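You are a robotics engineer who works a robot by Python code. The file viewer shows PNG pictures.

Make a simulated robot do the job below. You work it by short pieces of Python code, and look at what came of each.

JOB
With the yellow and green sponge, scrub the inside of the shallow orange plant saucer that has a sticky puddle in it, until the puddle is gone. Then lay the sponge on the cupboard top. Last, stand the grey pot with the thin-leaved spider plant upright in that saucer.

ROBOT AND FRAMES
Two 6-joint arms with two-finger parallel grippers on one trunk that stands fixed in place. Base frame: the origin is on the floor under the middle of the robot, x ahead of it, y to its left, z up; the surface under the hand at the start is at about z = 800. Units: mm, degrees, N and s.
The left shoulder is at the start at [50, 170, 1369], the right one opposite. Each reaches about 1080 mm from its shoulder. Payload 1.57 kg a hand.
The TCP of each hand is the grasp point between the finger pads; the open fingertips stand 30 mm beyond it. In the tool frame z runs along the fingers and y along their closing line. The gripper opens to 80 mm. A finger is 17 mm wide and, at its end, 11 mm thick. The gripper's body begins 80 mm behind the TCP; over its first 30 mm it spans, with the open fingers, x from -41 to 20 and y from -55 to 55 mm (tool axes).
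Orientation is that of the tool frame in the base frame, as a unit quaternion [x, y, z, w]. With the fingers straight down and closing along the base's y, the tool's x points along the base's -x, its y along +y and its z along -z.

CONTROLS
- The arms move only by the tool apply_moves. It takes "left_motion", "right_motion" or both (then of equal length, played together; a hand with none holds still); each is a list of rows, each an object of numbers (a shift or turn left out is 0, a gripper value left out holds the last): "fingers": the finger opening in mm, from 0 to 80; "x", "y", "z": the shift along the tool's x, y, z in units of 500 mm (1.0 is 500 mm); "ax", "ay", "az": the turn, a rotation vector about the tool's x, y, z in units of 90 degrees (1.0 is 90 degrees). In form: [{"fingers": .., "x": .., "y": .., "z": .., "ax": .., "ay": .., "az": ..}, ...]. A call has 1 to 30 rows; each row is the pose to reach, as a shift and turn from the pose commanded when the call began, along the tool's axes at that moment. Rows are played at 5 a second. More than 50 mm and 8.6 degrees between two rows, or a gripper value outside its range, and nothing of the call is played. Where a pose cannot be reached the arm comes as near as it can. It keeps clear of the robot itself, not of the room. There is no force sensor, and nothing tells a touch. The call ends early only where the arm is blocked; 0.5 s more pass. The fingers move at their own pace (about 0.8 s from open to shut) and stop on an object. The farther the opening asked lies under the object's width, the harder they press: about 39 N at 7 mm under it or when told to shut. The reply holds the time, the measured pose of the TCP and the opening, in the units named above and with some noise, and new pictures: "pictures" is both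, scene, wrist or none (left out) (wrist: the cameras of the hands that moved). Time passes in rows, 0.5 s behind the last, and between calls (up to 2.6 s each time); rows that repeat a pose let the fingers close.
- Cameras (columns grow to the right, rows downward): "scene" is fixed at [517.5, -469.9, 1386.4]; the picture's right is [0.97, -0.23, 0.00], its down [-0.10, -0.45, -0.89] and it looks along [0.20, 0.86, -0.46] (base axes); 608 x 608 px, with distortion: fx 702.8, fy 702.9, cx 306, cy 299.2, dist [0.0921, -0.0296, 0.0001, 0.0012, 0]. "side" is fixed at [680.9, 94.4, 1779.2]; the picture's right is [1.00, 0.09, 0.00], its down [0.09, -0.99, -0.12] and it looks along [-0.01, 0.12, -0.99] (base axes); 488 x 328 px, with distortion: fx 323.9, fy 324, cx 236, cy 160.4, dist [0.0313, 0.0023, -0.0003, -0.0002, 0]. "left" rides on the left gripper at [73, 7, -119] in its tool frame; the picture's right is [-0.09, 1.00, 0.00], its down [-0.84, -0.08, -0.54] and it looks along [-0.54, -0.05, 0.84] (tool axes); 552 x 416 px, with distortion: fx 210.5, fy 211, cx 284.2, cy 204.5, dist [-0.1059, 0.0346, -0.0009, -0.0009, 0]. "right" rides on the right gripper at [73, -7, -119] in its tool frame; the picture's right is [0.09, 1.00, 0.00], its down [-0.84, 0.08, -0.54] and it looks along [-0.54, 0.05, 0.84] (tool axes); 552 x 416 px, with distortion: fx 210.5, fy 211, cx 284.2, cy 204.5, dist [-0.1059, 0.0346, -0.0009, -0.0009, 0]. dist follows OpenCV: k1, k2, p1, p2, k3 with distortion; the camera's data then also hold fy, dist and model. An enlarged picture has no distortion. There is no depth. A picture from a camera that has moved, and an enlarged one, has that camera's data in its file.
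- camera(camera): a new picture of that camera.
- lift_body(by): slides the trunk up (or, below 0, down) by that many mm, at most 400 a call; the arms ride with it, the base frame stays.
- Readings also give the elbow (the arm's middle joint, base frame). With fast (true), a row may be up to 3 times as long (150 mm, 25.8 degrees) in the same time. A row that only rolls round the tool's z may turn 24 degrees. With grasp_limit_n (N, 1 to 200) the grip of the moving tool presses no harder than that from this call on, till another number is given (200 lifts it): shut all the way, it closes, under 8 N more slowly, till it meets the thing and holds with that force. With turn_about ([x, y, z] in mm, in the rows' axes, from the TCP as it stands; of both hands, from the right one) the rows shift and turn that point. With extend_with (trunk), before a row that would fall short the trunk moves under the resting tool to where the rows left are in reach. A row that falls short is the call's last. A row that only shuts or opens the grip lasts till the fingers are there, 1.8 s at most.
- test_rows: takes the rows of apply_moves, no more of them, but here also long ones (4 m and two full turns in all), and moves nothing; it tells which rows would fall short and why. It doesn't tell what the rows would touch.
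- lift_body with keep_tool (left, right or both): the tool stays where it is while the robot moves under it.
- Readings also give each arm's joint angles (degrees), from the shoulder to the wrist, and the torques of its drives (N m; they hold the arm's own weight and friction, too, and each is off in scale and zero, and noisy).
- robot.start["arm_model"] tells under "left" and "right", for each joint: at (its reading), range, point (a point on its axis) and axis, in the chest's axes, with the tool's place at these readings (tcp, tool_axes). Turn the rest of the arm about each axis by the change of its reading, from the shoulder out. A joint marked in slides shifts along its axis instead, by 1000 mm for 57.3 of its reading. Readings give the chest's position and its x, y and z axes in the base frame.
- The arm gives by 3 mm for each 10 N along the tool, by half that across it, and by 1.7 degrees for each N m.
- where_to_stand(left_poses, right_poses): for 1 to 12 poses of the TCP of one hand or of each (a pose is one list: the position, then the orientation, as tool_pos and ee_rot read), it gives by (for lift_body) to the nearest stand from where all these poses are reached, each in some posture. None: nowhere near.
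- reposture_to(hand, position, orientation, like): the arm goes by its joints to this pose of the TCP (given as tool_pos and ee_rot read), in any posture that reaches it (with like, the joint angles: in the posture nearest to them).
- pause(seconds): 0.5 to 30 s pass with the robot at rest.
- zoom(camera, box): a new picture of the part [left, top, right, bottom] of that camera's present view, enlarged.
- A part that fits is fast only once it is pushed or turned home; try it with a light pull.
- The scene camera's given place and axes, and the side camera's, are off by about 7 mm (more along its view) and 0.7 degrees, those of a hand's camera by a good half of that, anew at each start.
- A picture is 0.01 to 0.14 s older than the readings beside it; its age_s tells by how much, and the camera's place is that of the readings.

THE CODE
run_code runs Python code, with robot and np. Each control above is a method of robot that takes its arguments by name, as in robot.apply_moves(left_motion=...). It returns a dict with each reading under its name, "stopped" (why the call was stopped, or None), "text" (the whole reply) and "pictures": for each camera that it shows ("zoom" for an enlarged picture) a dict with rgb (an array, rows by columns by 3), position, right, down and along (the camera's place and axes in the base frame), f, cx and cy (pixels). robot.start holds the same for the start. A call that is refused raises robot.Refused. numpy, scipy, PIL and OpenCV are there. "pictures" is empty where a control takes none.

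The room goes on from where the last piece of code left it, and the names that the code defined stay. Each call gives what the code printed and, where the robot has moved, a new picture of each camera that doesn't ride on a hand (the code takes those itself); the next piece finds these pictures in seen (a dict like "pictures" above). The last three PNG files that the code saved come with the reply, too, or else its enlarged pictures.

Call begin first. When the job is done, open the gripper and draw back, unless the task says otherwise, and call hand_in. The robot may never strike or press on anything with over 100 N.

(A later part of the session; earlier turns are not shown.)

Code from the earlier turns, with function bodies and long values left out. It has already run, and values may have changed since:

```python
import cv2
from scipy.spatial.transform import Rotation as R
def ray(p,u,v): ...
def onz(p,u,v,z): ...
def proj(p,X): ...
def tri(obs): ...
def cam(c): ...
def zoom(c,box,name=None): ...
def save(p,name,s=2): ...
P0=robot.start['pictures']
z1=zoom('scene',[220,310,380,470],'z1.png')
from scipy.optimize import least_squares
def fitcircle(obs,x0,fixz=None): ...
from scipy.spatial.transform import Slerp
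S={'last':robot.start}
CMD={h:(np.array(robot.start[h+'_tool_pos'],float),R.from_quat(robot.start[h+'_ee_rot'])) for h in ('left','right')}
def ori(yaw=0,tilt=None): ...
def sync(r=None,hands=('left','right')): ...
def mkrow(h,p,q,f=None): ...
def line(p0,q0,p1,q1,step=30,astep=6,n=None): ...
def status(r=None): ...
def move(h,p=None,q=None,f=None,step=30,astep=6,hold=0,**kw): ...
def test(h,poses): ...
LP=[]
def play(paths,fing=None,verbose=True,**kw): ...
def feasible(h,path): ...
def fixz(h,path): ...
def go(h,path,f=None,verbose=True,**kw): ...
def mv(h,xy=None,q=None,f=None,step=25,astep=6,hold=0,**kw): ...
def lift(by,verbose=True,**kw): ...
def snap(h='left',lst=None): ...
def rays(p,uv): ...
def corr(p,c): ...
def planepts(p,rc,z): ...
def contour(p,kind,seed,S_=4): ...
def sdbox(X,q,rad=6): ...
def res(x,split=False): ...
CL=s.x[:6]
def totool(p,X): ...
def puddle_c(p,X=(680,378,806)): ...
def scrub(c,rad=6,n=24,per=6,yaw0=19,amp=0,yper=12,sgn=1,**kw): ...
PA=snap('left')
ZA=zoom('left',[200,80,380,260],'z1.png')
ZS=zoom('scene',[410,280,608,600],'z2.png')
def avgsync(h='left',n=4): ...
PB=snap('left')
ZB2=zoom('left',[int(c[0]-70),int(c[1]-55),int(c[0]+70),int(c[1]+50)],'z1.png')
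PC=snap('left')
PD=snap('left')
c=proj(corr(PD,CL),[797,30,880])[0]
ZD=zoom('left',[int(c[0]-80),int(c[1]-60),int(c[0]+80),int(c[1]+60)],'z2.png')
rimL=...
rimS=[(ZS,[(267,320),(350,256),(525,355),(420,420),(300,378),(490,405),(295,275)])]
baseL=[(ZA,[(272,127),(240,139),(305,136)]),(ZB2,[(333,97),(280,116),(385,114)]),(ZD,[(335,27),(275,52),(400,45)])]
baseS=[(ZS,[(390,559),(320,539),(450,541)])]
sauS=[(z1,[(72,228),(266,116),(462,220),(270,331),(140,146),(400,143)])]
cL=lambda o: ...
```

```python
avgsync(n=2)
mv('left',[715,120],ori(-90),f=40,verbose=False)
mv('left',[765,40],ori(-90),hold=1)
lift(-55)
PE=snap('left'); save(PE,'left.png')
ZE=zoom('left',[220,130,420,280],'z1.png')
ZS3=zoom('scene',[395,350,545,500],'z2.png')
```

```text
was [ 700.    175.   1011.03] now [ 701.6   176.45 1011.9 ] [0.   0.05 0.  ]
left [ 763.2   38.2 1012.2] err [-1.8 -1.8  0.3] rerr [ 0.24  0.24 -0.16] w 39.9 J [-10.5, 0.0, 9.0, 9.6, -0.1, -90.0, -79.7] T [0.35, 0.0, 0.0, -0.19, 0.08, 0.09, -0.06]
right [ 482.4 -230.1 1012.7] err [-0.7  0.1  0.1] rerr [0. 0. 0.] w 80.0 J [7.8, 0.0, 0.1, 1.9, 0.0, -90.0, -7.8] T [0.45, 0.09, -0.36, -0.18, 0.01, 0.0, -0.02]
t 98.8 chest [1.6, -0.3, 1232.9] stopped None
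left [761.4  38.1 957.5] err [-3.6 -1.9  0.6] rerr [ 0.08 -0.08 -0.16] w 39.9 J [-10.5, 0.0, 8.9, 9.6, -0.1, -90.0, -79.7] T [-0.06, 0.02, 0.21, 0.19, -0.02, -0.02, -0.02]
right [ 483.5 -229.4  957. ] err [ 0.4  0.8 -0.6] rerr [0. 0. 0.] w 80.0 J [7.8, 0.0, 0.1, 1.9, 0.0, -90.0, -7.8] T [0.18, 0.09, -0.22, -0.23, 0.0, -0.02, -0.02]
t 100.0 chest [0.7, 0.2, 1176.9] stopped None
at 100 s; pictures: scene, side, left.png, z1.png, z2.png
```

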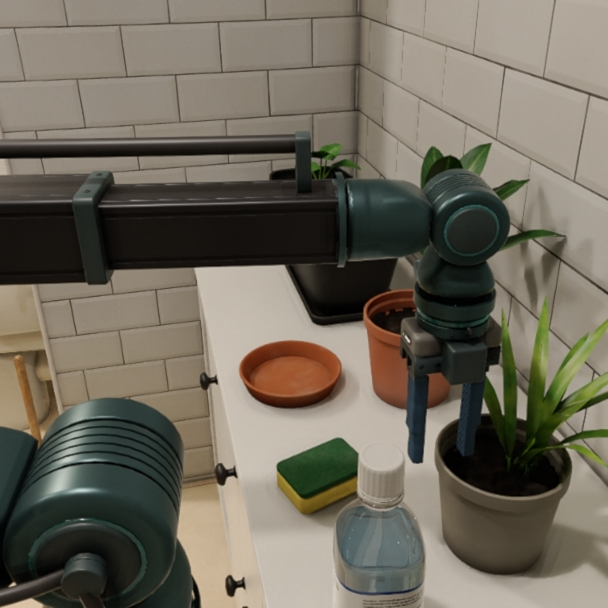

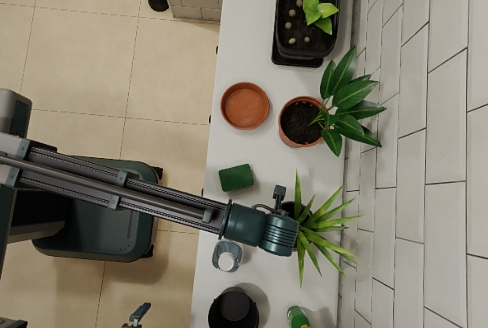

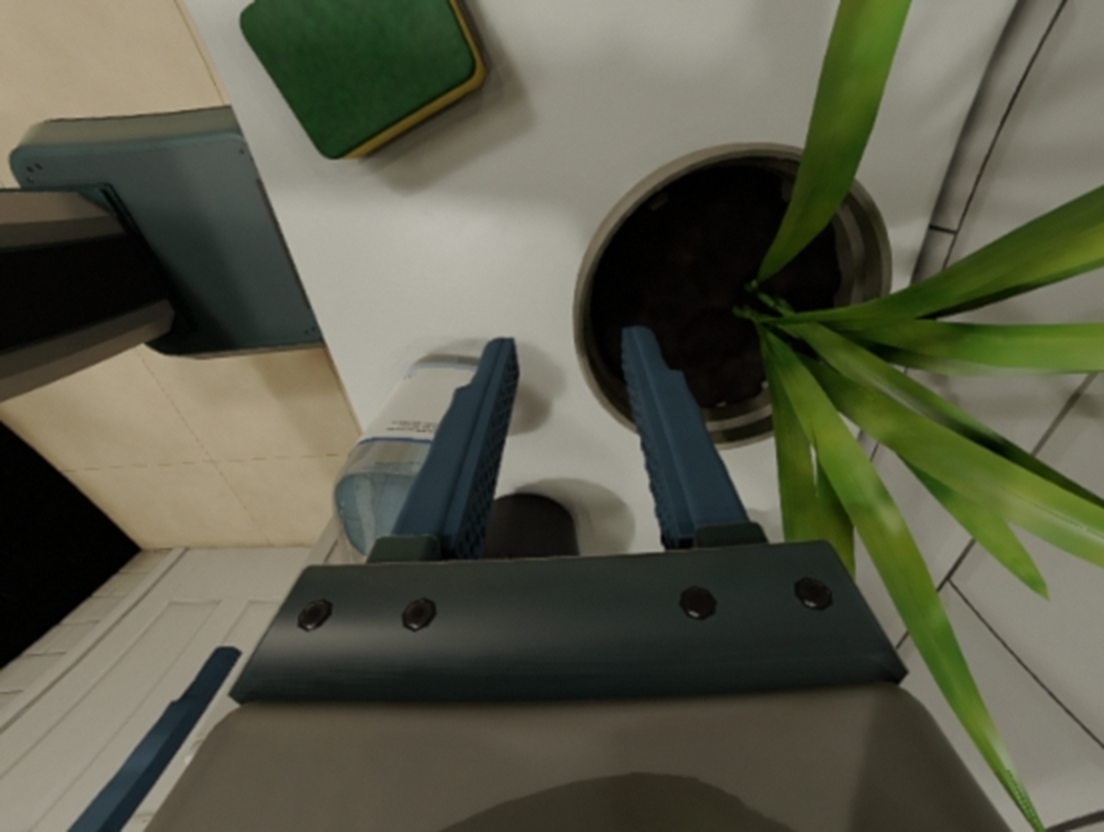

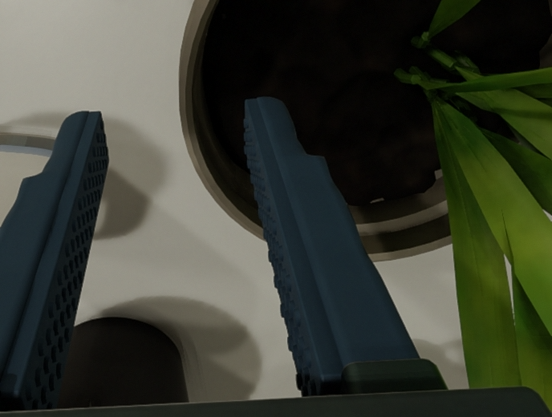

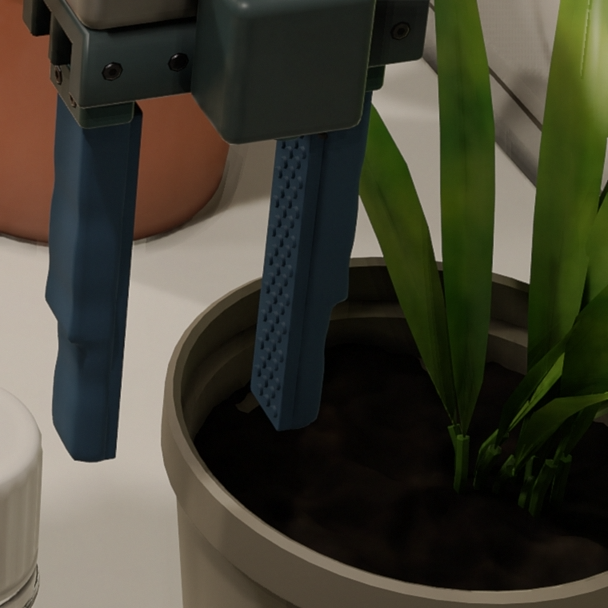

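```python
tp=PE['tp']
tips=np.array([tp+[-20,-8,-30],tp+[20,-8,-30],tp+[20,8,-30]])
print(proj(ZS3,tips))
uv=np.array([(115,458),(278,431),(251,387)])
sS=least_squares(lambda c:np.r_[(proj(corr(ZS3,c),tips)-uv).ravel(),c[:3]/5,c[3:]/0.5],np.zeros(6)); CS=sS.x; print(CS,sS.fun[:6])
tipsL=np.array([tp+[-20,8,-30],tp+[-20,-8,-30],tp+[20,8,-30],tp+[20,-8,-30]])
print(proj(ZE,tipsL),proj(corr(ZE,CL),tipsL))
rimE=[(PE,np.array([(574,320),(600,225),(660,168),(750,143),(865,185),(891,262),(600,402),(725,447)])/2-0.25)]
rimS3=[(ZS3,[(168,380),(200,315),(240,283),(370,257),(200,484),(300,556),(400,587),(500,602)])]
for z in (908,911,914,917):
    print(z,'Lraw',fitcircle(rimE,[830,40,z,66],fixz=z)[0][[0,1,3]],'Lcor',fitcircle(cL(rimE),[830,40,z,66],fixz=z)[0][[0,1,3]],'S',fitcircle([(corr(p,CS),pts) for p,pts in rimS],[830,40,z,66],fixz=z)[0][[0,1,3]],fitcircle([(corr(p,CS),pts) for p,pts in rimS3],[830,40,z,66],fixz=z)[0][[0,1,3]])
```

```text
[[ 80.04 462.23]
 [235.74 437.4 ]
 [209.54 395.87]]
[ 3.03  1.24 14.75 -0.25 -0.72  0.35] [ 2.32 -1.15 -1.12 -0.14 -1.21  1.33]
[[ 98.21 127.1 ]
 [106.89 174.65]
 [235.24 115.14]
 [237.04 163.89]] [[103.66 115.05]
 [111.49 163.28]
 [241.2  104.46]
 [242.04 153.76]]
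908 Lraw [832.79  41.88  68.13] Lcor [831.49  39.18  68.79] S [831.92  47.15  65.4 ] [831.58  48.09  64.8 ]
911 Lraw [831.67  43.12  66.92] Lcor [830.36  40.43  67.57] S [829.96  43.92  64.98] [829.61  44.86  64.39]
914 Lraw [830.55  44.37  65.7 ] Lcor [829.22  41.67  66.36] S [827.99  40.7   64.57] [827.64  41.63  63.98]
917 Lraw [829.43  45.61  64.49] Lcor [828.08  42.92  65.14] S [826.02  37.48  64.15] [825.68  38.4   63.57]
at 100 s; pictures: none, as the robot has not moved
```

```python
avgsync(n=2)
mv('left',[765.3,41],ori(-90),f=24,hold=2)
lift(930.5-CMD['left'][0][2])
avgsync(n=2)
zoom('scene',[395,370,545,520],'z1.png')
```

```text
was [765.   40.  956.9] now [761.6  38.  957.4] [0. 0. 0.]
left [766.5  40.6 956.7] err [ 1.2 -0.4 -0.7] rerr [ 0.16  0.16 -0.  ] w 26.1 J [-10.2, 0.0, 9.1, 9.7, -0.1, -90.1, -79.9] T [-0.08, -0.01, -0.42, 0.1, -0.02, -0.06, -0.01]
right [ 483.7 -229.4  957. ] err [ 0.6  0.8 -0.6] rerr [0. 0. 0.] w 80.0 J [7.8, 0.0, 0.1, 1.9, 0.0, -90.0, -7.8] T [0.12, 0.08, 0.09, -0.14, 0.0, 0.0, -0.02]
t 102.0 chest [0.8, 0.2, 1176.8] stopped None
left [766.3  40.4 931. ] err [ 1.  -0.6  0.5] rerr [ 0.   -0.16 -0.  ] w 23.8 J [-10.2, 0.0, 9.0, 9.6, 0.0, -89.8, -79.9] T [0.08, -0.01, 0.2, 0.09, -0.02, -0.03, -0.01]
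right [ 482.1 -230.   930.5] err [-1.   0.2 -0.2] rerr [0. 0. 0.] w 80.0 J [7.8, 0.0, 0.1, 1.9, 0.0, -90.0, -7.8] T [0.16, 0.08, -0.1, -0.15, 0.0, -0.01, -0.02]
t 103.1 chest [1.9, -1.0, 1151.0] stopped None
was [765.3  41.  930.5] now [766.2  40.4 931. ] [0. 0. 0.]
at 104 s; pictures: scene, side, z1.png
```

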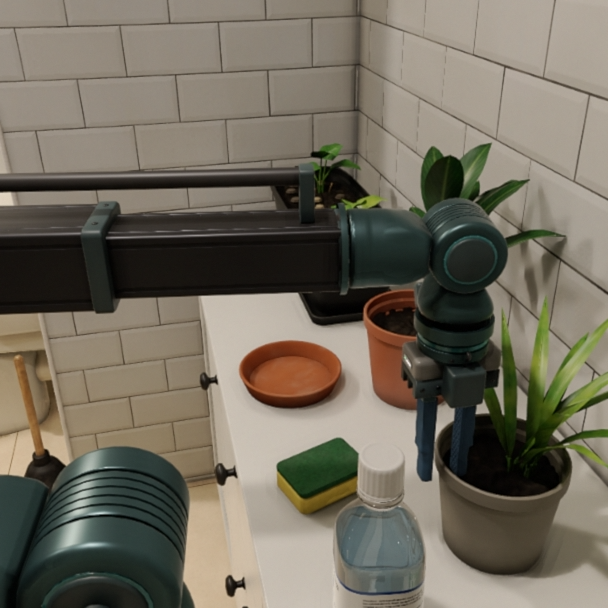

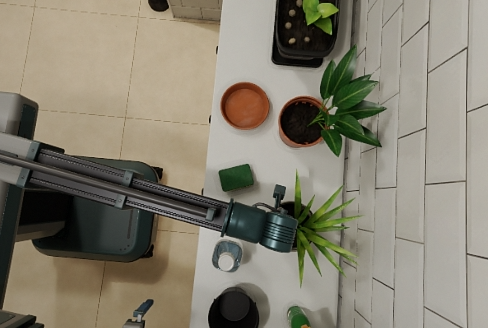

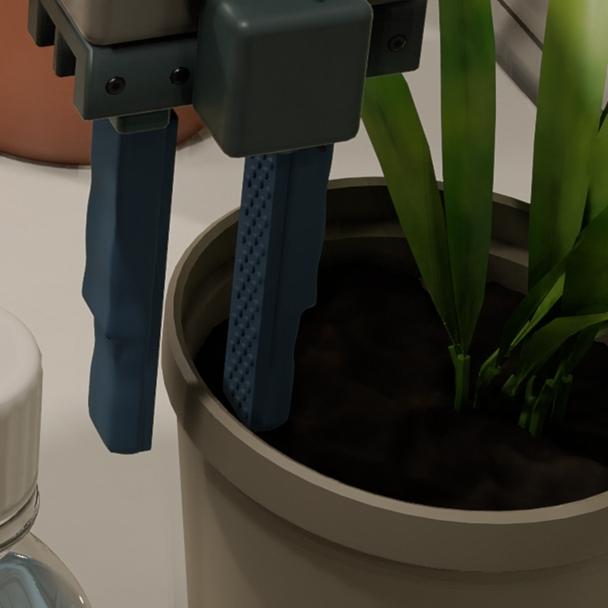

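```python
def torq(n=8,h='left'):
    T=[]
    for i in range(n):
        r=robot.pause(seconds=0.5); T.append(r[h+'_joint torques'])
    S['last']=r
    print('T',np.mean(T,0),'sd',np.std(T,0)); return np.mean(T,0)
T0=torq(4)
def grip(h,f,n=3,**kw):
    r=robot.apply_moves(**{h+'_motion':[{'fingers':f}]*n},**kw); S['last']=r; status(r); return r
grip('left',12,2,grasp_limit_n=200)
grip('left',0,5)
T1=torq(4); status()
ZP=[415,380,595,590]
G0=zoom('scene',ZP,'z1.png')
PG=snap('left'); save(PG,'left.png')
```

```text
T [-0.01  0.   -0.07 -0.1  -0.02 -0.02 -0.02] sd [0.07 0.02 0.03 0.01 0.   0.01 0.  ]
left [766.2  40.4 931. ] err [0. 0. 0.] rerr [ 0.   -0.16 -0.  ] w 11.9 J [-10.2, 0.0, 9.0, 9.7, 0.0, -89.8, -79.9] T [0.03, 0.0, -0.03, -0.06, -0.01, -0.01, -0.01]
right [ 482.1 -230.   930.4] err [-1.   0.2 -0.3] rerr [0. 0. 0.] w 80.0 J [7.8, 0.0, 0.1, 1.9, 0.0, -90.0, -7.8] T [0.16, 0.08, -0.4, 0.15, 0.0, 0.0, -0.02]
t 107.1 chest [1.9, -1.0, 1150.9] stopped None
left [766.   40.1 931. ] err [-0.2 -0.3  0. ] rerr [ 0.08 -0.08 -0.16] w 6.5 J [-10.2, 0.0, 9.0, 9.6, -0.1, -89.8, -80.0] T [0.66, 0.0, 0.64, 0.54, -0.15, 0.07, 0.03]
right [ 482.1 -230.   930.4] err [-1.   0.2 -0.3] rerr [0. 0. 0.] w 80.0 J [7.8, 0.0, 0.1, 1.9, 0.0, -90.0, -7.8] T [0.17, 0.09, 0.1, 0.1, 0.0, 0.0, -0.02]
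t 108.7 chest [1.9, -1.1, 1150.9] stopped None
T [ 0.64 -0.01  0.56  0.54 -0.18  0.07  0.04] sd [0.04 0.01 0.08 0.03 0.02 0.01 0.  ]
left [766.   40.2 931. ] err [-0.2 -0.2  0. ] rerr [ 0.08 -0.08 -0.16] w 6.5 J [-10.2, 0.0, 9.0, 9.6, -0.1, -89.8, -80.0] T [0.7, -0.03, 0.64, 0.5, -0.21, 0.07, 0.04]
right [ 482.1 -230.   930.4] err [-1.   0.2 -0.3] rerr [0. 0. 0.] w 80.0 J [7.8, 0.0, 0.1, 1.9, 0.0, -90.0, -7.8] T [0.15, 0.09, 0.11, -0.4, 0.0, -0.02, -0.02]
t 110.8 chest [1.9, -1.1, 1150.9] stopped None
at 111 s; pictures: scene, side, z1.png, left.png
```

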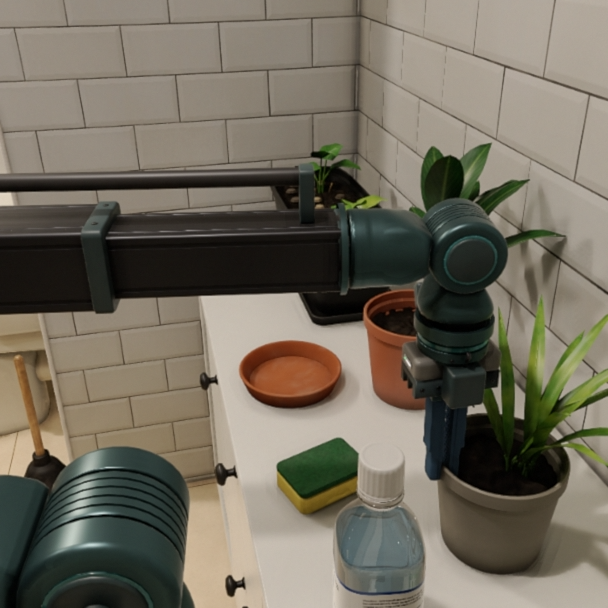

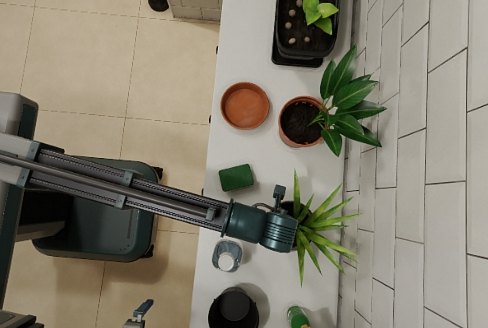

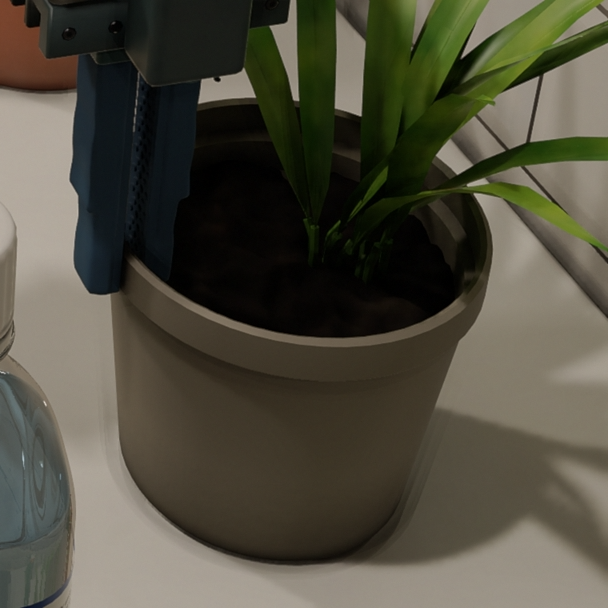

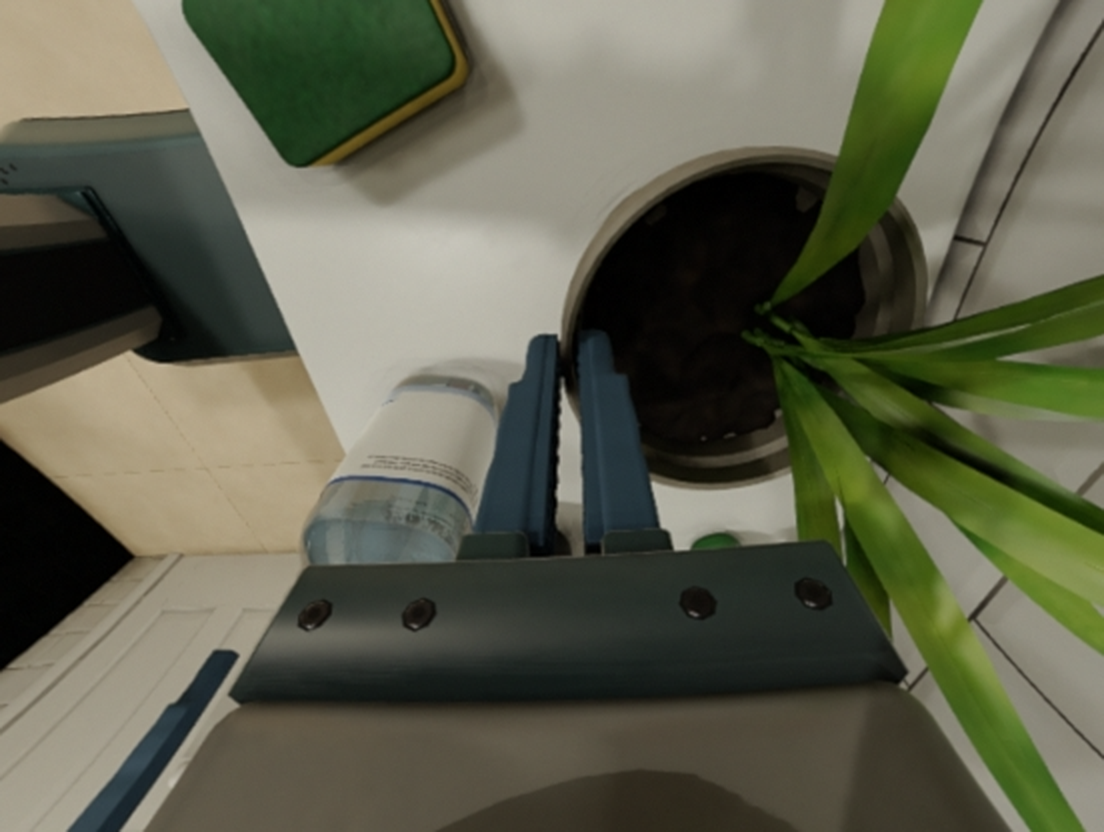

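```python
lift(12)
T2=torq(4); status()
G1=zoom('scene',ZP,'z1.png')
PG1=snap('left'); save(PG1,'left.png')
```

```text
left [766.1  42.1 941.8] err [-0.1  1.7 -1.2] rerr [-0.    0.81 -0.  ] w 6.6 J [-10.2, 0.0, 9.1, 9.7, 0.1, -90.6, -80.0] T [-0.12, 0.01, -0.28, -0.35, -0.08, 0.43, -0.02]
right [ 483.2 -230.   941. ] err [ 0.1  0.2 -1.7] rerr [0. 0. 0.] w 80.0 J [7.8, 0.0, 0.1, 1.9, 0.0, -90.0, -7.8] T [0.07, 0.08, -0.48, -0.39, 0.0, 0.0, -0.02]
t 111.7 chest [3.5, -0.1, 1164.8] stopped None
T [-0.01 -0.01  0.05 -0.2  -0.08  0.38 -0.01] sd [0.02 0.02 0.14 0.21 0.   0.01 0.  ]
left [765.8  42.2 941.9] err [-0.4  1.8 -1.1] rerr [-0.    0.81 -0.  ] w 6.6 J [-10.2, 0.0, 9.1, 9.7, 0.1, -90.6, -80.0] T [0.01, -0.01, -0.01, 0.16, -0.09, 0.37, -0.01]
right [ 483.2 -230.   941. ] err [ 0.1  0.2 -1.7] rerr [0. 0. 0.] w 80.0 J [7.8, 0.0, 0.1, 1.9, 0.0, -90.0, -7.8] T [0.18, 0.08, -0.37, -0.12, 0.0, 0.0, -0.03]
t 113.7 chest [3.4, -0.1, 1164.9] stopped None
at 114 s; pictures: scene, side, z1.png, left.png
```

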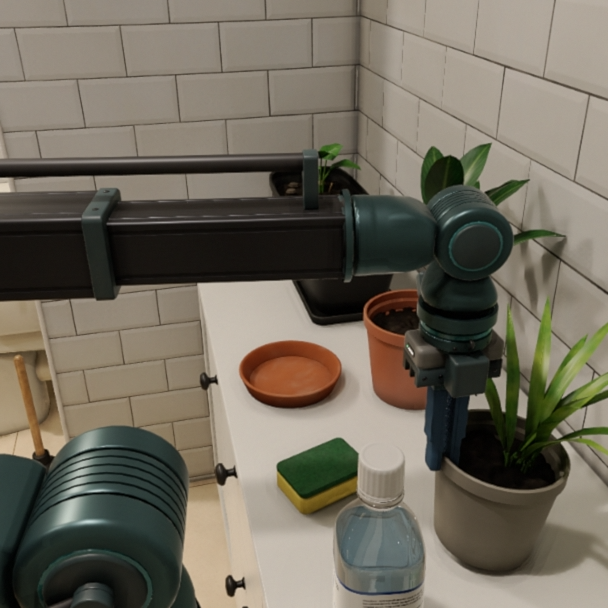

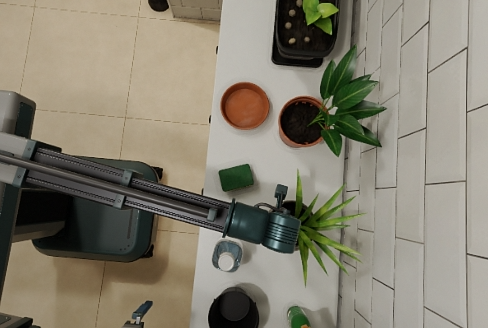

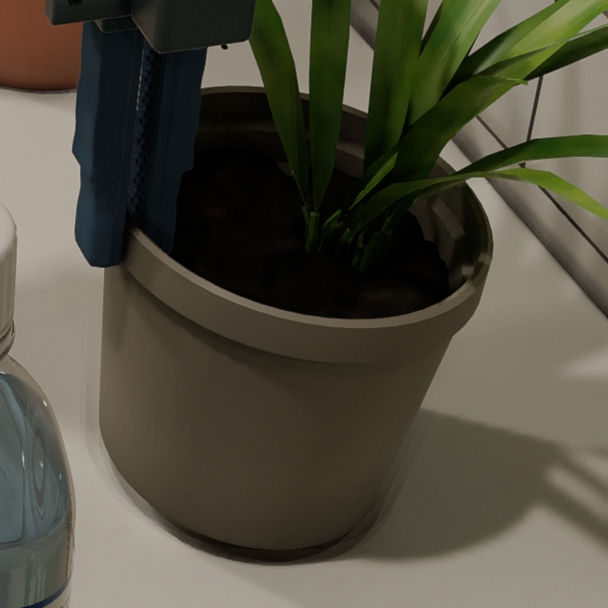

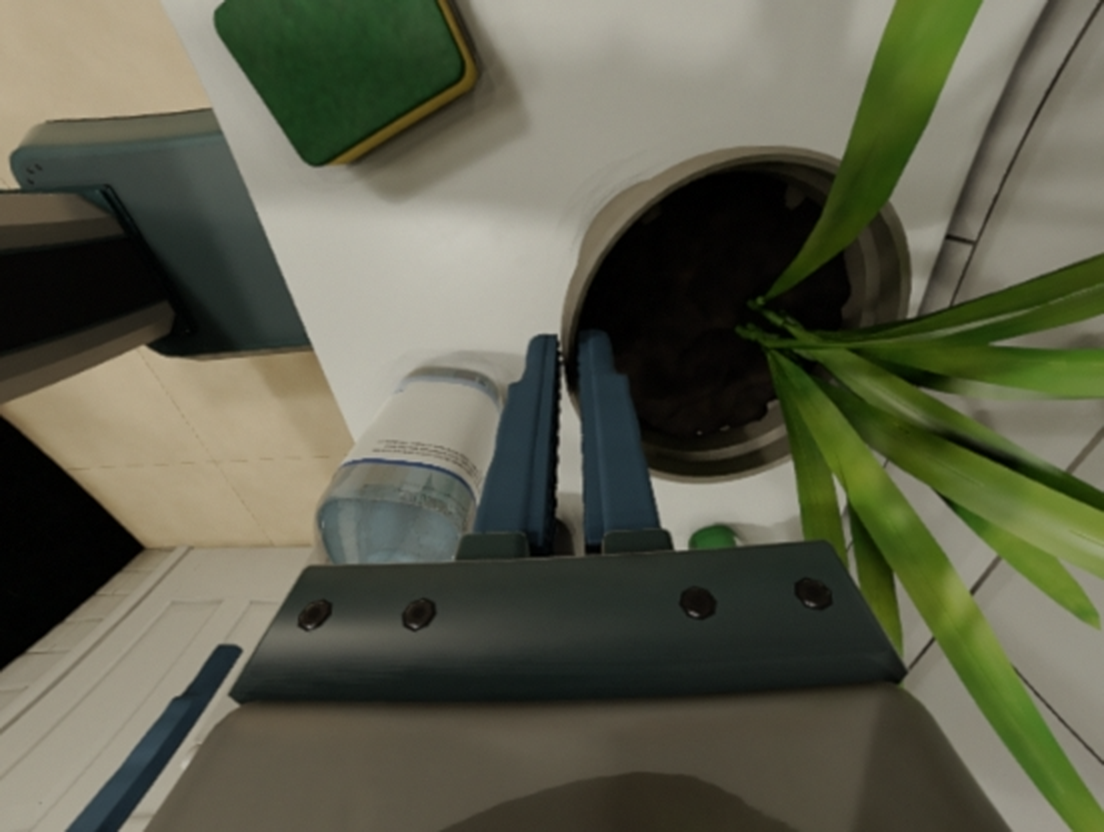

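```python
lift(10)
T3=torq(4); status()
G2=zoom('scene',ZP,'z1.png')
PG2=snap('left'); save(PG2,'left.png')
```

```text
left [766.   42.6 951.5] err [-0.2  2.2 -1.5] rerr [-0.    0.81 -0.  ] w 6.6 J [-10.2, 0.0, 9.1, 9.7, 0.1, -90.6, -80.0] T [-0.16, 0.02, 0.1, 0.05, -0.07, 0.31, -0.02]
right [ 483.4 -229.7  953.2] err [0.3 0.5 0.5] rerr [0. 0. 0.] w 80.0 J [7.8, 0.0, 0.1, 1.9, 0.0, -90.0, -7.8] T [0.1, 0.09, -0.03, 0.02, 0.01, -0.01, -0.02]
t 114.5 chest [2.8, -0.3, 1173.6] stopped None
T [ 0.12 -0.   -0.18 -0.22 -0.08  0.4  -0.02] sd [0.25 0.02 0.19 0.19 0.02 0.02 0.03]
left [765.4  41.9 951.8] err [-0.8  1.5 -1.2] rerr [-0.    0.16 -0.16] w 6.6 J [-10.2, 0.0, 9.0, 9.7, -0.1, -90.1, -79.9] T [0.09, -0.03, -0.24, -0.42, -0.09, 0.4, -0.01]
right [ 483.3 -229.7  953.2] err [0.2 0.5 0.5] rerr [0. 0. 0.] w 80.0 J [7.8, 0.0, 0.1, 1.9, 0.0, -90.0, -7.8] T [0.17, 0.08, -0.35, -0.31, 0.01, 0.01, -0.02]
t 116.6 chest [2.7, -0.3, 1173.6] stopped None
at 117 s; pictures: scene, side, z1.png, left.png
```

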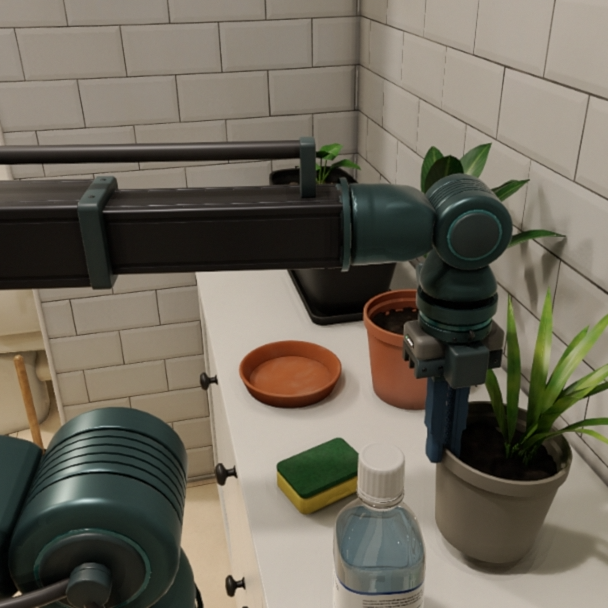

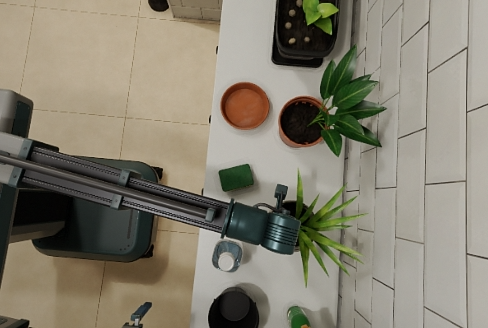

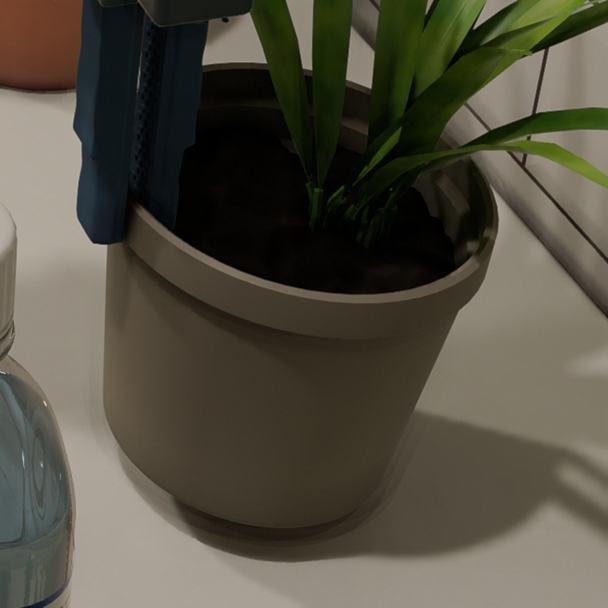

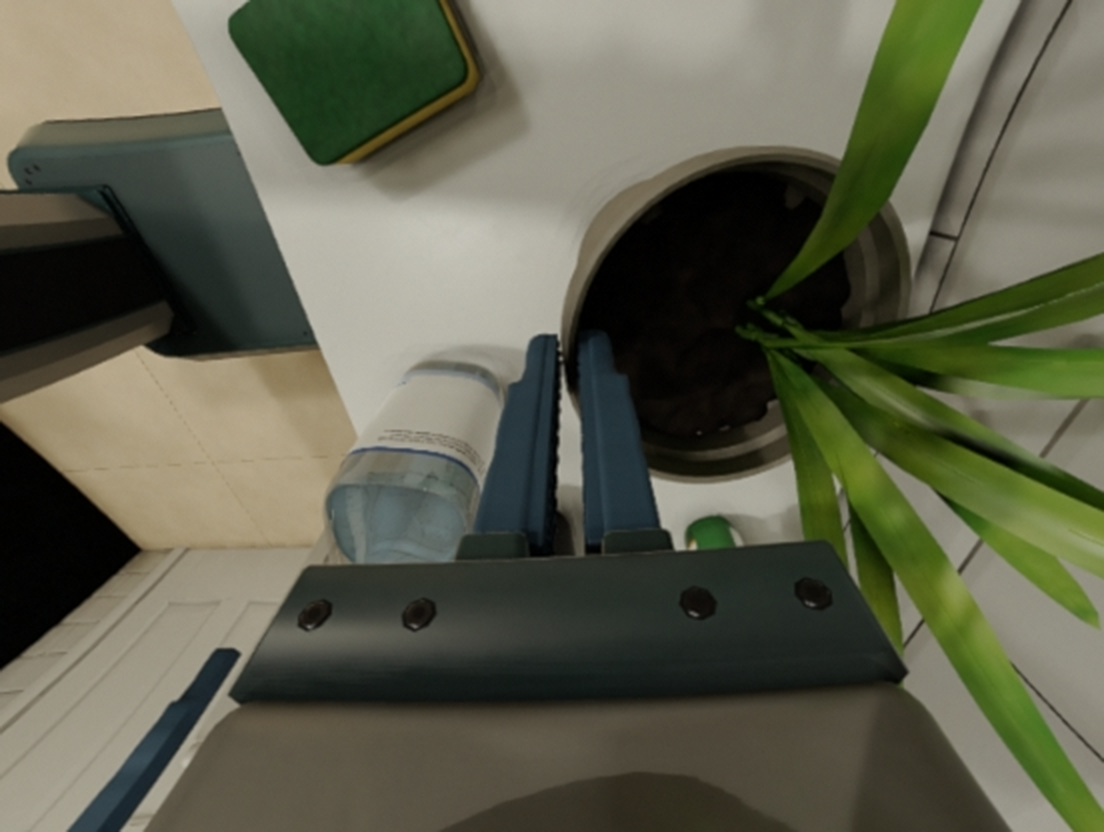

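```python
def drift(a,b,box=(300,80,460,240)):
    l,t,r_,bt=box
    A=cv2.cvtColor(a['rgb'],cv2.COLOR_RGB2GRAY).astype(np.float32)[t:bt,l:r_];B=cv2.cvtColor(b['rgb'],cv2.COLOR_RGB2GRAY).astype(np.float32)[t:bt,l:r_]
    return np.round(cv2.phaseCorrelate(A,B,cv2.createHanningWindow(A.shape[::-1],cv2.CV_32F))[0],2)
S['last']=robot.pause(seconds=5)
q=snap('left'); print('drift',drift(PG2,q), 'vs first',drift(PG,PG2))
for i in range(3): lift(14,verbose=False)
status()
q=snap('left'); print('drift',drift(PG2,q))
G3=zoom('scene',[415,350,595,560],'z1.png')
```

```text
drift [-0.03 -0.04] vs first [-3.37 -3.43]
left [767.1  42.  993.5] err [ 0.9  1.6 -1.5] rerr [-0.    0.16 -0.16] w 6.6 J [-10.2, 0.0, 9.0, 9.7, -0.1, -90.1, -80.0] T [0.39, 0.0, 0.06, 0.07, -0.09, 0.3, -0.01]
right [ 485.  -229.7  995.5] err [1.9 0.5 0.8] rerr [0. 0. 0.] w 80.0 J [7.8, 0.0, 0.1, 1.9, 0.0, -90.0, -7.8] T [0.06, 0.08, -0.03, 0.03, 0.0, 0.0, -0.02]
t 124.2 chest [1.9, -1.3, 1216.3] stopped None
drift [-0.05 -0.02]
at 124 s; pictures: scene, side, z1.png
```

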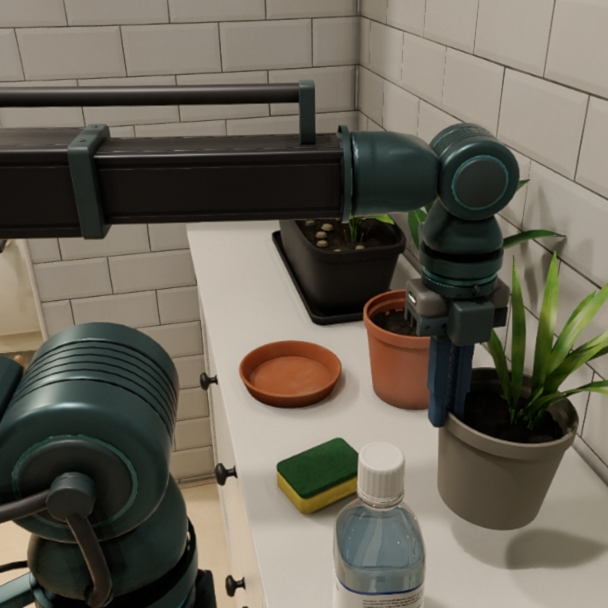

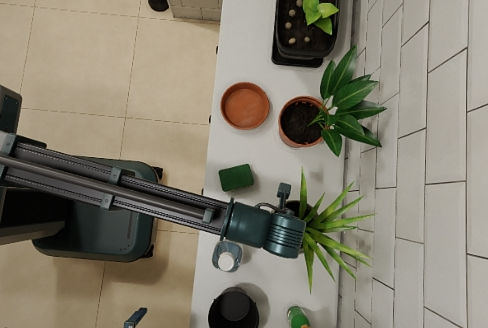

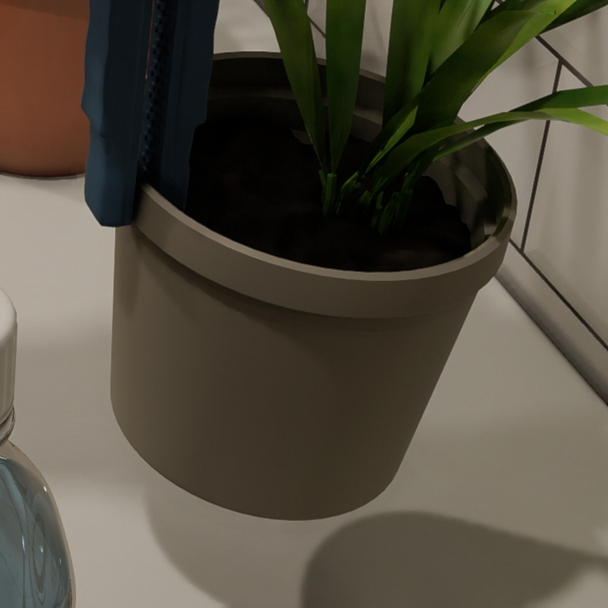

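```python
def smooth(h,xy,q=None,n=20,dz=0,**kw):
    p0,q0=CMD[h]; p1=p0.copy(); p1[:2]=xy; p1[2]+=dz; q=q0 if q is None else q
    sl=Slerp([0,1],R.concatenate([q0,q]))
    ts=(1-np.cos(np.pi*np.arange(1,n+1)/n))/2
    return go(h,[(p0+(p1-p0)*t,sl(float(min(t,1)))) for t in ts],**kw)
QT=ori(-90,[0,-3,0])
smooth('left',[700,85],QT,n=16,dz=0.3)
q=snap('left'); print('drift',drift(PG2,q))
smooth('left',[612,200],QT,n=22)
q=snap('left'); print('drift',drift(PG2,q)); save(q,'left.png')
```

```text
left [700.2  86.4 995.5] err [0.2 1.4 0.2] rerr [0.16 0.08 0.  ] w 6.6 J [-7.5, 0.0, 6.6, 7.2, -0.5, -86.9, -82.6] T [0.24, 0.01, 0.41, 0.27, -0.08, 0.53, -0.04]
right [ 482.  -229.5  993.9] err [-1.1  0.7 -0.8] rerr [0. 0. 0.] w 80.0 J [7.8, 0.0, 0.1, 1.9, 0.0, -90.0, -7.8] T [0.15, 0.09, -0.35, -0.3, 0.0, 0.0, -0.02]
t 127.6 chest [1.6, -1.2, 1216.3] stopped None
drift [-0.03 -0.13]
left [610.9 201.3 994.8] err [-1.1  1.3 -0.5] rerr [0.16 0.08 0.  ] w 6.6 J [3.2, 0.0, 4.0, 4.6, 0.1, -86.9, -93.3] T [0.16, -0.04, 0.29, 0.29, 0.02, 0.6, -0.03]
right [ 482.  -229.2  994. ] err [-1.1  1.  -0.7] rerr [0. 0. 0.] w 80.0 J [7.8, 0.0, 0.1, 1.9, 0.0, -90.0, -7.8] T [0.17, 0.09, -0.35, -0.19, -0.01, 0.0, -0.02]
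t 132.2 chest [1.4, -0.8, 1216.3] stopped None
drift [-0.11 -0.11]
at 132 s; pictures: scene, side, left.png
```

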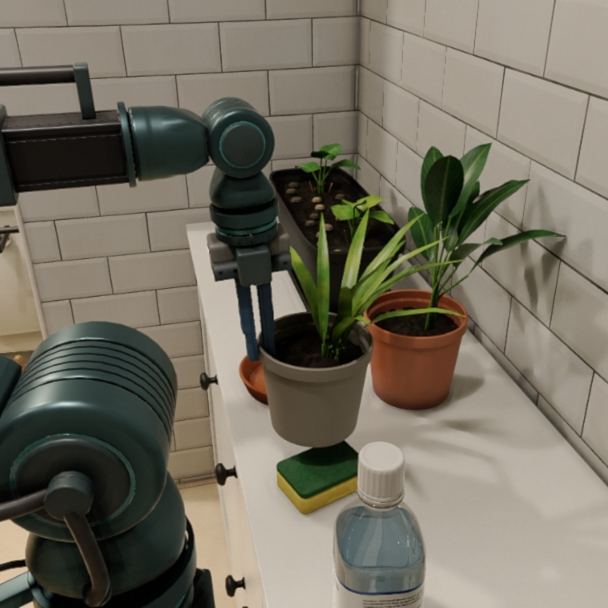

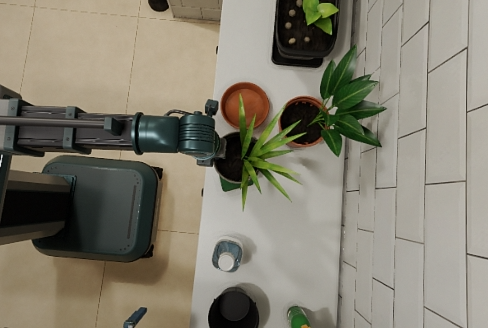

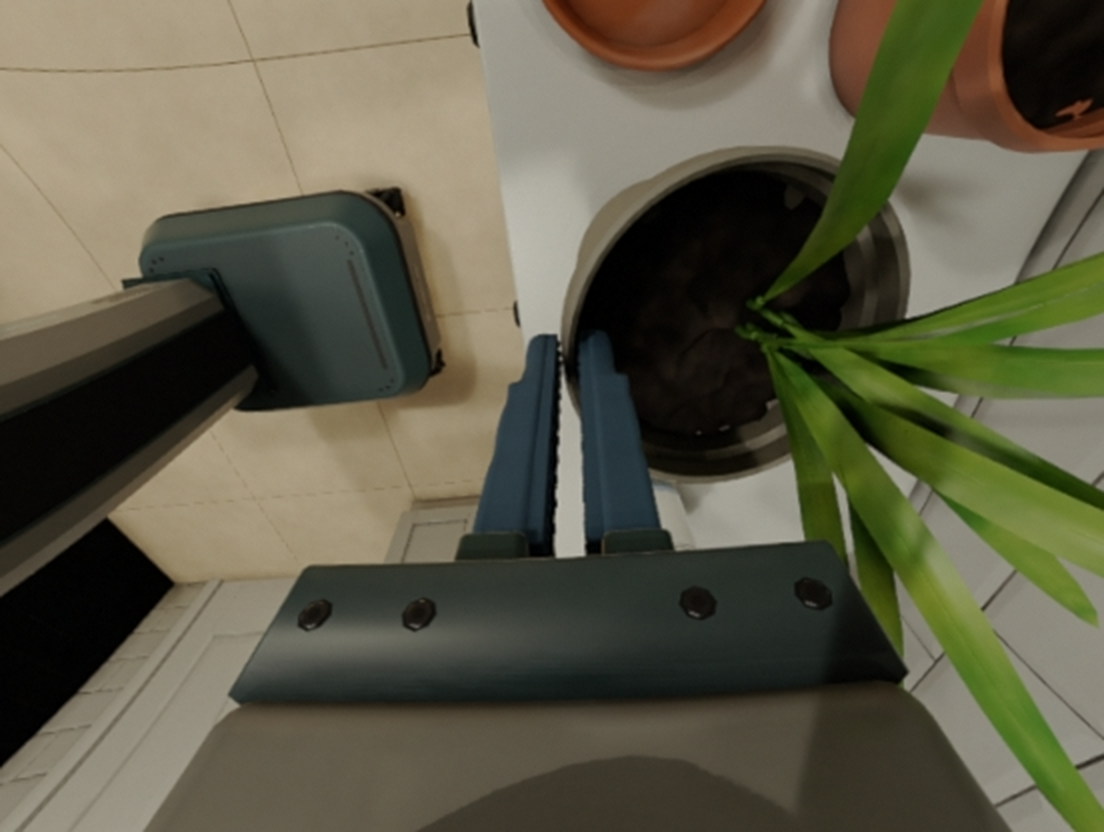

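```python
smooth('left',[614,379],QT,n=26)
q=snap('left'); print('drift',drift(PG2,q)); save(q,'left.png')
H0=zoom('scene',[205,235,385,415],'z1.png')
H1=zoom('side',[190,45,340,145],'z2.png')
```

```text
left [613.  380.3 994.7] err [-1.   1.3 -0.6] rerr [0.16 0.08 0.  ] w 6.6 J [20.8, 0.0, 5.1, 5.7, 1.0, -87.1, -111.0] T [0.19, 0.0, 0.16, 0.13, 0.18, 0.54, -0.03]
right [ 482.6 -227.7  994.6] err [-0.5  2.5 -0.1] rerr [0. 0. 0.] w 80.0 J [7.8, 0.0, 0.1, 1.9, 0.0, -90.0, -7.8] T [0.17, 0.09, -0.22, 0.16, 0.01, 0.0, -0.02]
t 137.5 chest [0.5, 0.7, 1215.5] stopped None
drift [-0.26 -0.02]
at 138 s; pictures: scene, side, left.png, z1.png, z2.png
```

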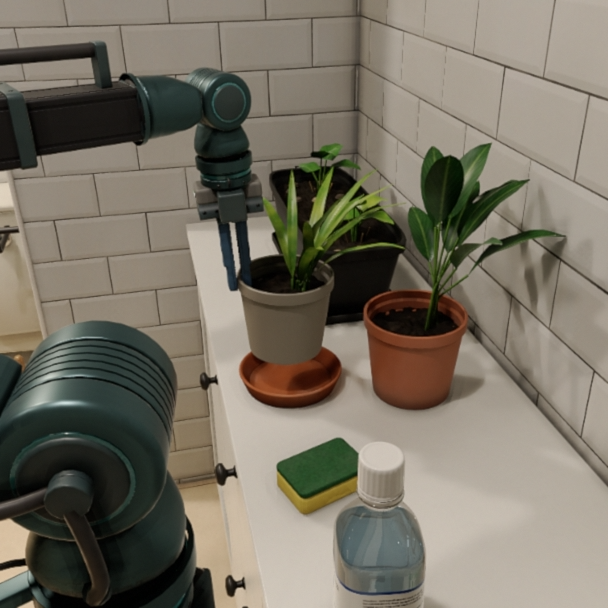

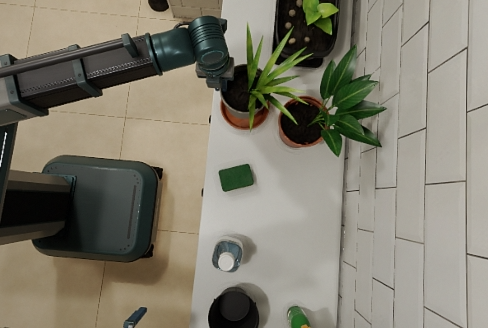

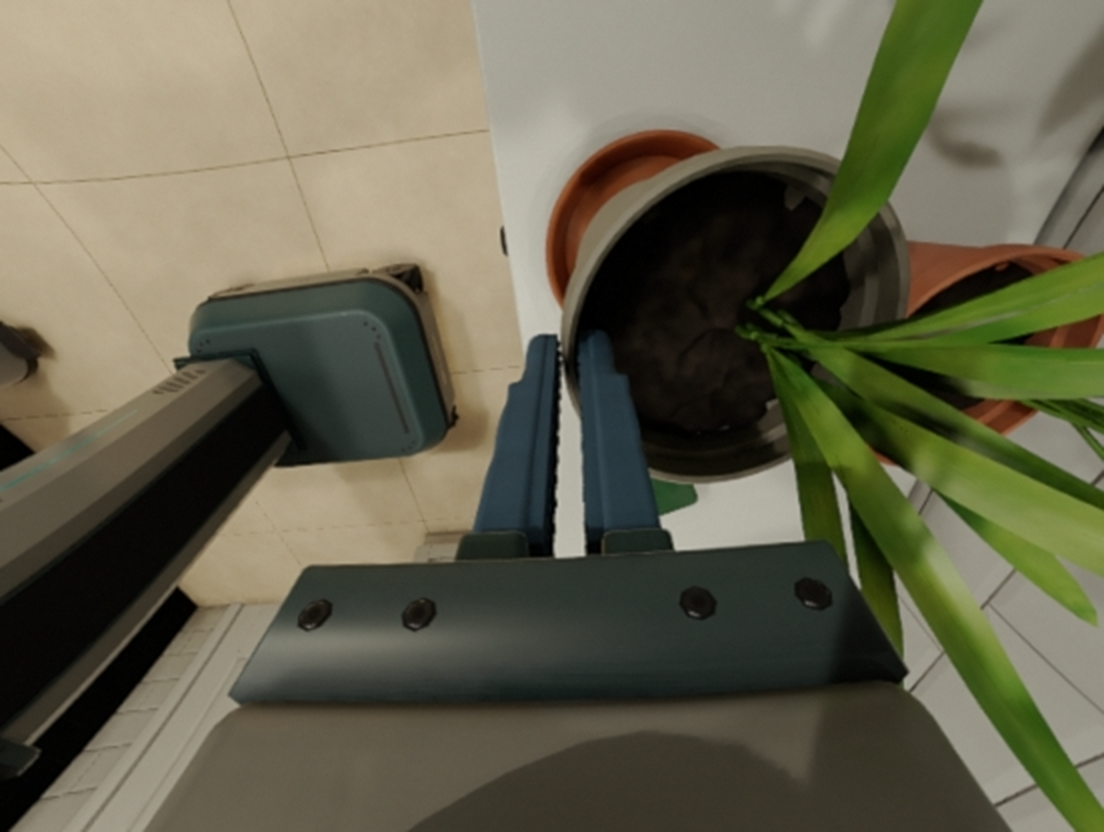

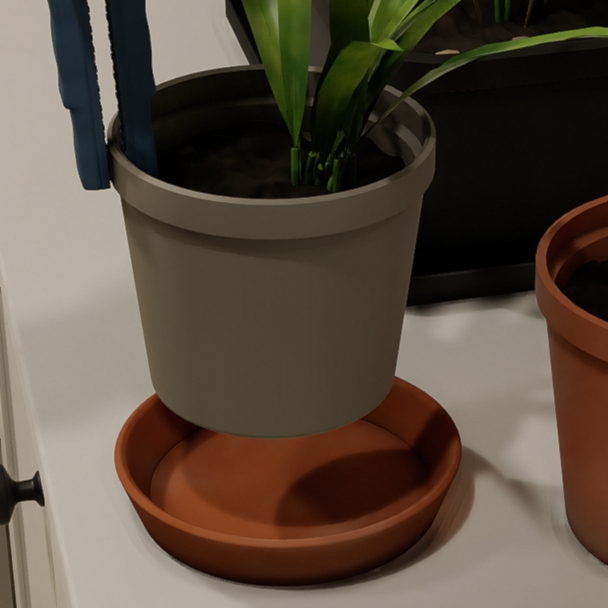

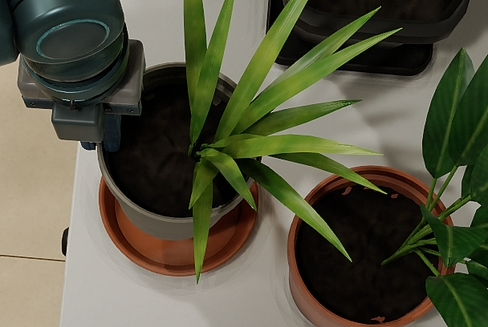

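```python
zr_=913.5+(994.7-931)-0.5; zb_=zr_-113.5
f=lambda p,pts,z,r: fitcircle([(p,pts)],[680,380,z,r],fixz=z)[0][[0,1,3]]
H0c=corr(H0,CS)
print('scene saucer',f(H0c,[(114,460),(462,452),(290,547),(150,515),(430,508),(150,398),(405,381)],828,73))
print('scene pot rim',f(H0c,[(107,135),(436,133),(270,204),(250,65),(160,88),(390,86),(160,186),(390,180)],zr_,66))
print('scene pot base',f(H0c,[(158,398),(200,427),(272,438),(340,427),(388,395)],zb_+2,50))
print('side saucer',f(H1,[(98,205),(115,247),(178,276),(235,252),(258,203)],828,73))
print('side pot rim',f(H1,[(97,150),(120,196),(180,222),(230,205),(165,63),(232,80)],zr_,66))
qc=corr(q,CL)
print('hand saucer',f(qc,np.array([(546,250),(560,195),(600,150),(660,130),(715,145),(556,300)])/2-.25,828,73))
print('hand rim',f(qc,np.array([(562,330),(590,245),(660,175),(765,146),(890,205),(911,280),(710,483),(780,466)])/2-.25,zr_,66))
```

```text
scene saucer [678.83 370.24  73.05]
scene pot rim [675.48 369.33  63.22]
scene pot base [673.94 371.7   50.82]
side saucer [680.69 377.2   74.33]
side pot rim [678.26 378.43  65.05]
hand saucer [678.28 382.55  73.45]
hand rim [675.35 381.31  67.03]
at 138 s; pictures: none, as the robot has not moved
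```

```python
p0=CMD['left'][0]
smooth('left',[p0[0]+4.5,p0[1]],ori(-90,[0,-3.5,0]),n=4,dz=0.1)
lift(-18,verbose=False); lift(-18,verbose=False); lift(-10)
torq(2)
q=snap('left'); print('drift',drift(PG2,q)); save(q,'left.png')
ZF=[205,255,385,435]
H0=zoom('scene',ZF,'z1.png')
```

```text
left [619.1 380.9 995.1] err [ 0.6  1.9 -0.3] rerr [ 0.17  0.1  -0.16] w 6.6 J [20.8, 0.0, 5.2, 5.8, 1.1, -86.7, -110.9] T [-0.24, -0.02, 0.09, -0.24, 0.1, 0.61, 0.03]
right [ 482.6 -227.6  994.6] err [-0.5  2.6 -0.1] rerr [0. 0. 0.] w 80.0 J [7.8, 0.0, 0.1, 1.9, 0.0, -90.0, -7.8] T [0.2, 0.08, -0.17, -0.13, 0.0, 0.0, -0.02]
t 138.7 chest [0.5, 0.7, 1215.5] stopped None
left [618.2 380.2 949.1] err [-0.3  1.2 -0.3] rerr [ 0.16  0.09 -0.08] w 6.6 J [20.7, 0.0, 5.2, 5.8, 1.1, -86.7, -110.9] T [0.34, 0.0, -0.23, -0.26, 0.23, 0.65, -0.02]
right [ 482.6 -228.3  949.6] err [-0.5  1.9  0.9] rerr [-0.11  0.    0.  ] w 80.0 J [7.8, 0.0, 0.1, 1.9, 0.0, -90.0, -7.8] T [0.38, 0.08, -0.34, -0.29, 0.0, 0.0, -0.02]
t 141.3 chest [1.6, 0.3, 1170.1] stopped None
T [ 0.06  0.01 -0.01 -0.11  0.19  0.56 -0.01] sd [0.12 0.02 0.21 0.16 0.   0.   0.01]
drift [-0.29 -0.12]
at 142 s; pictures: scene, side, left.png, z1.png
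```

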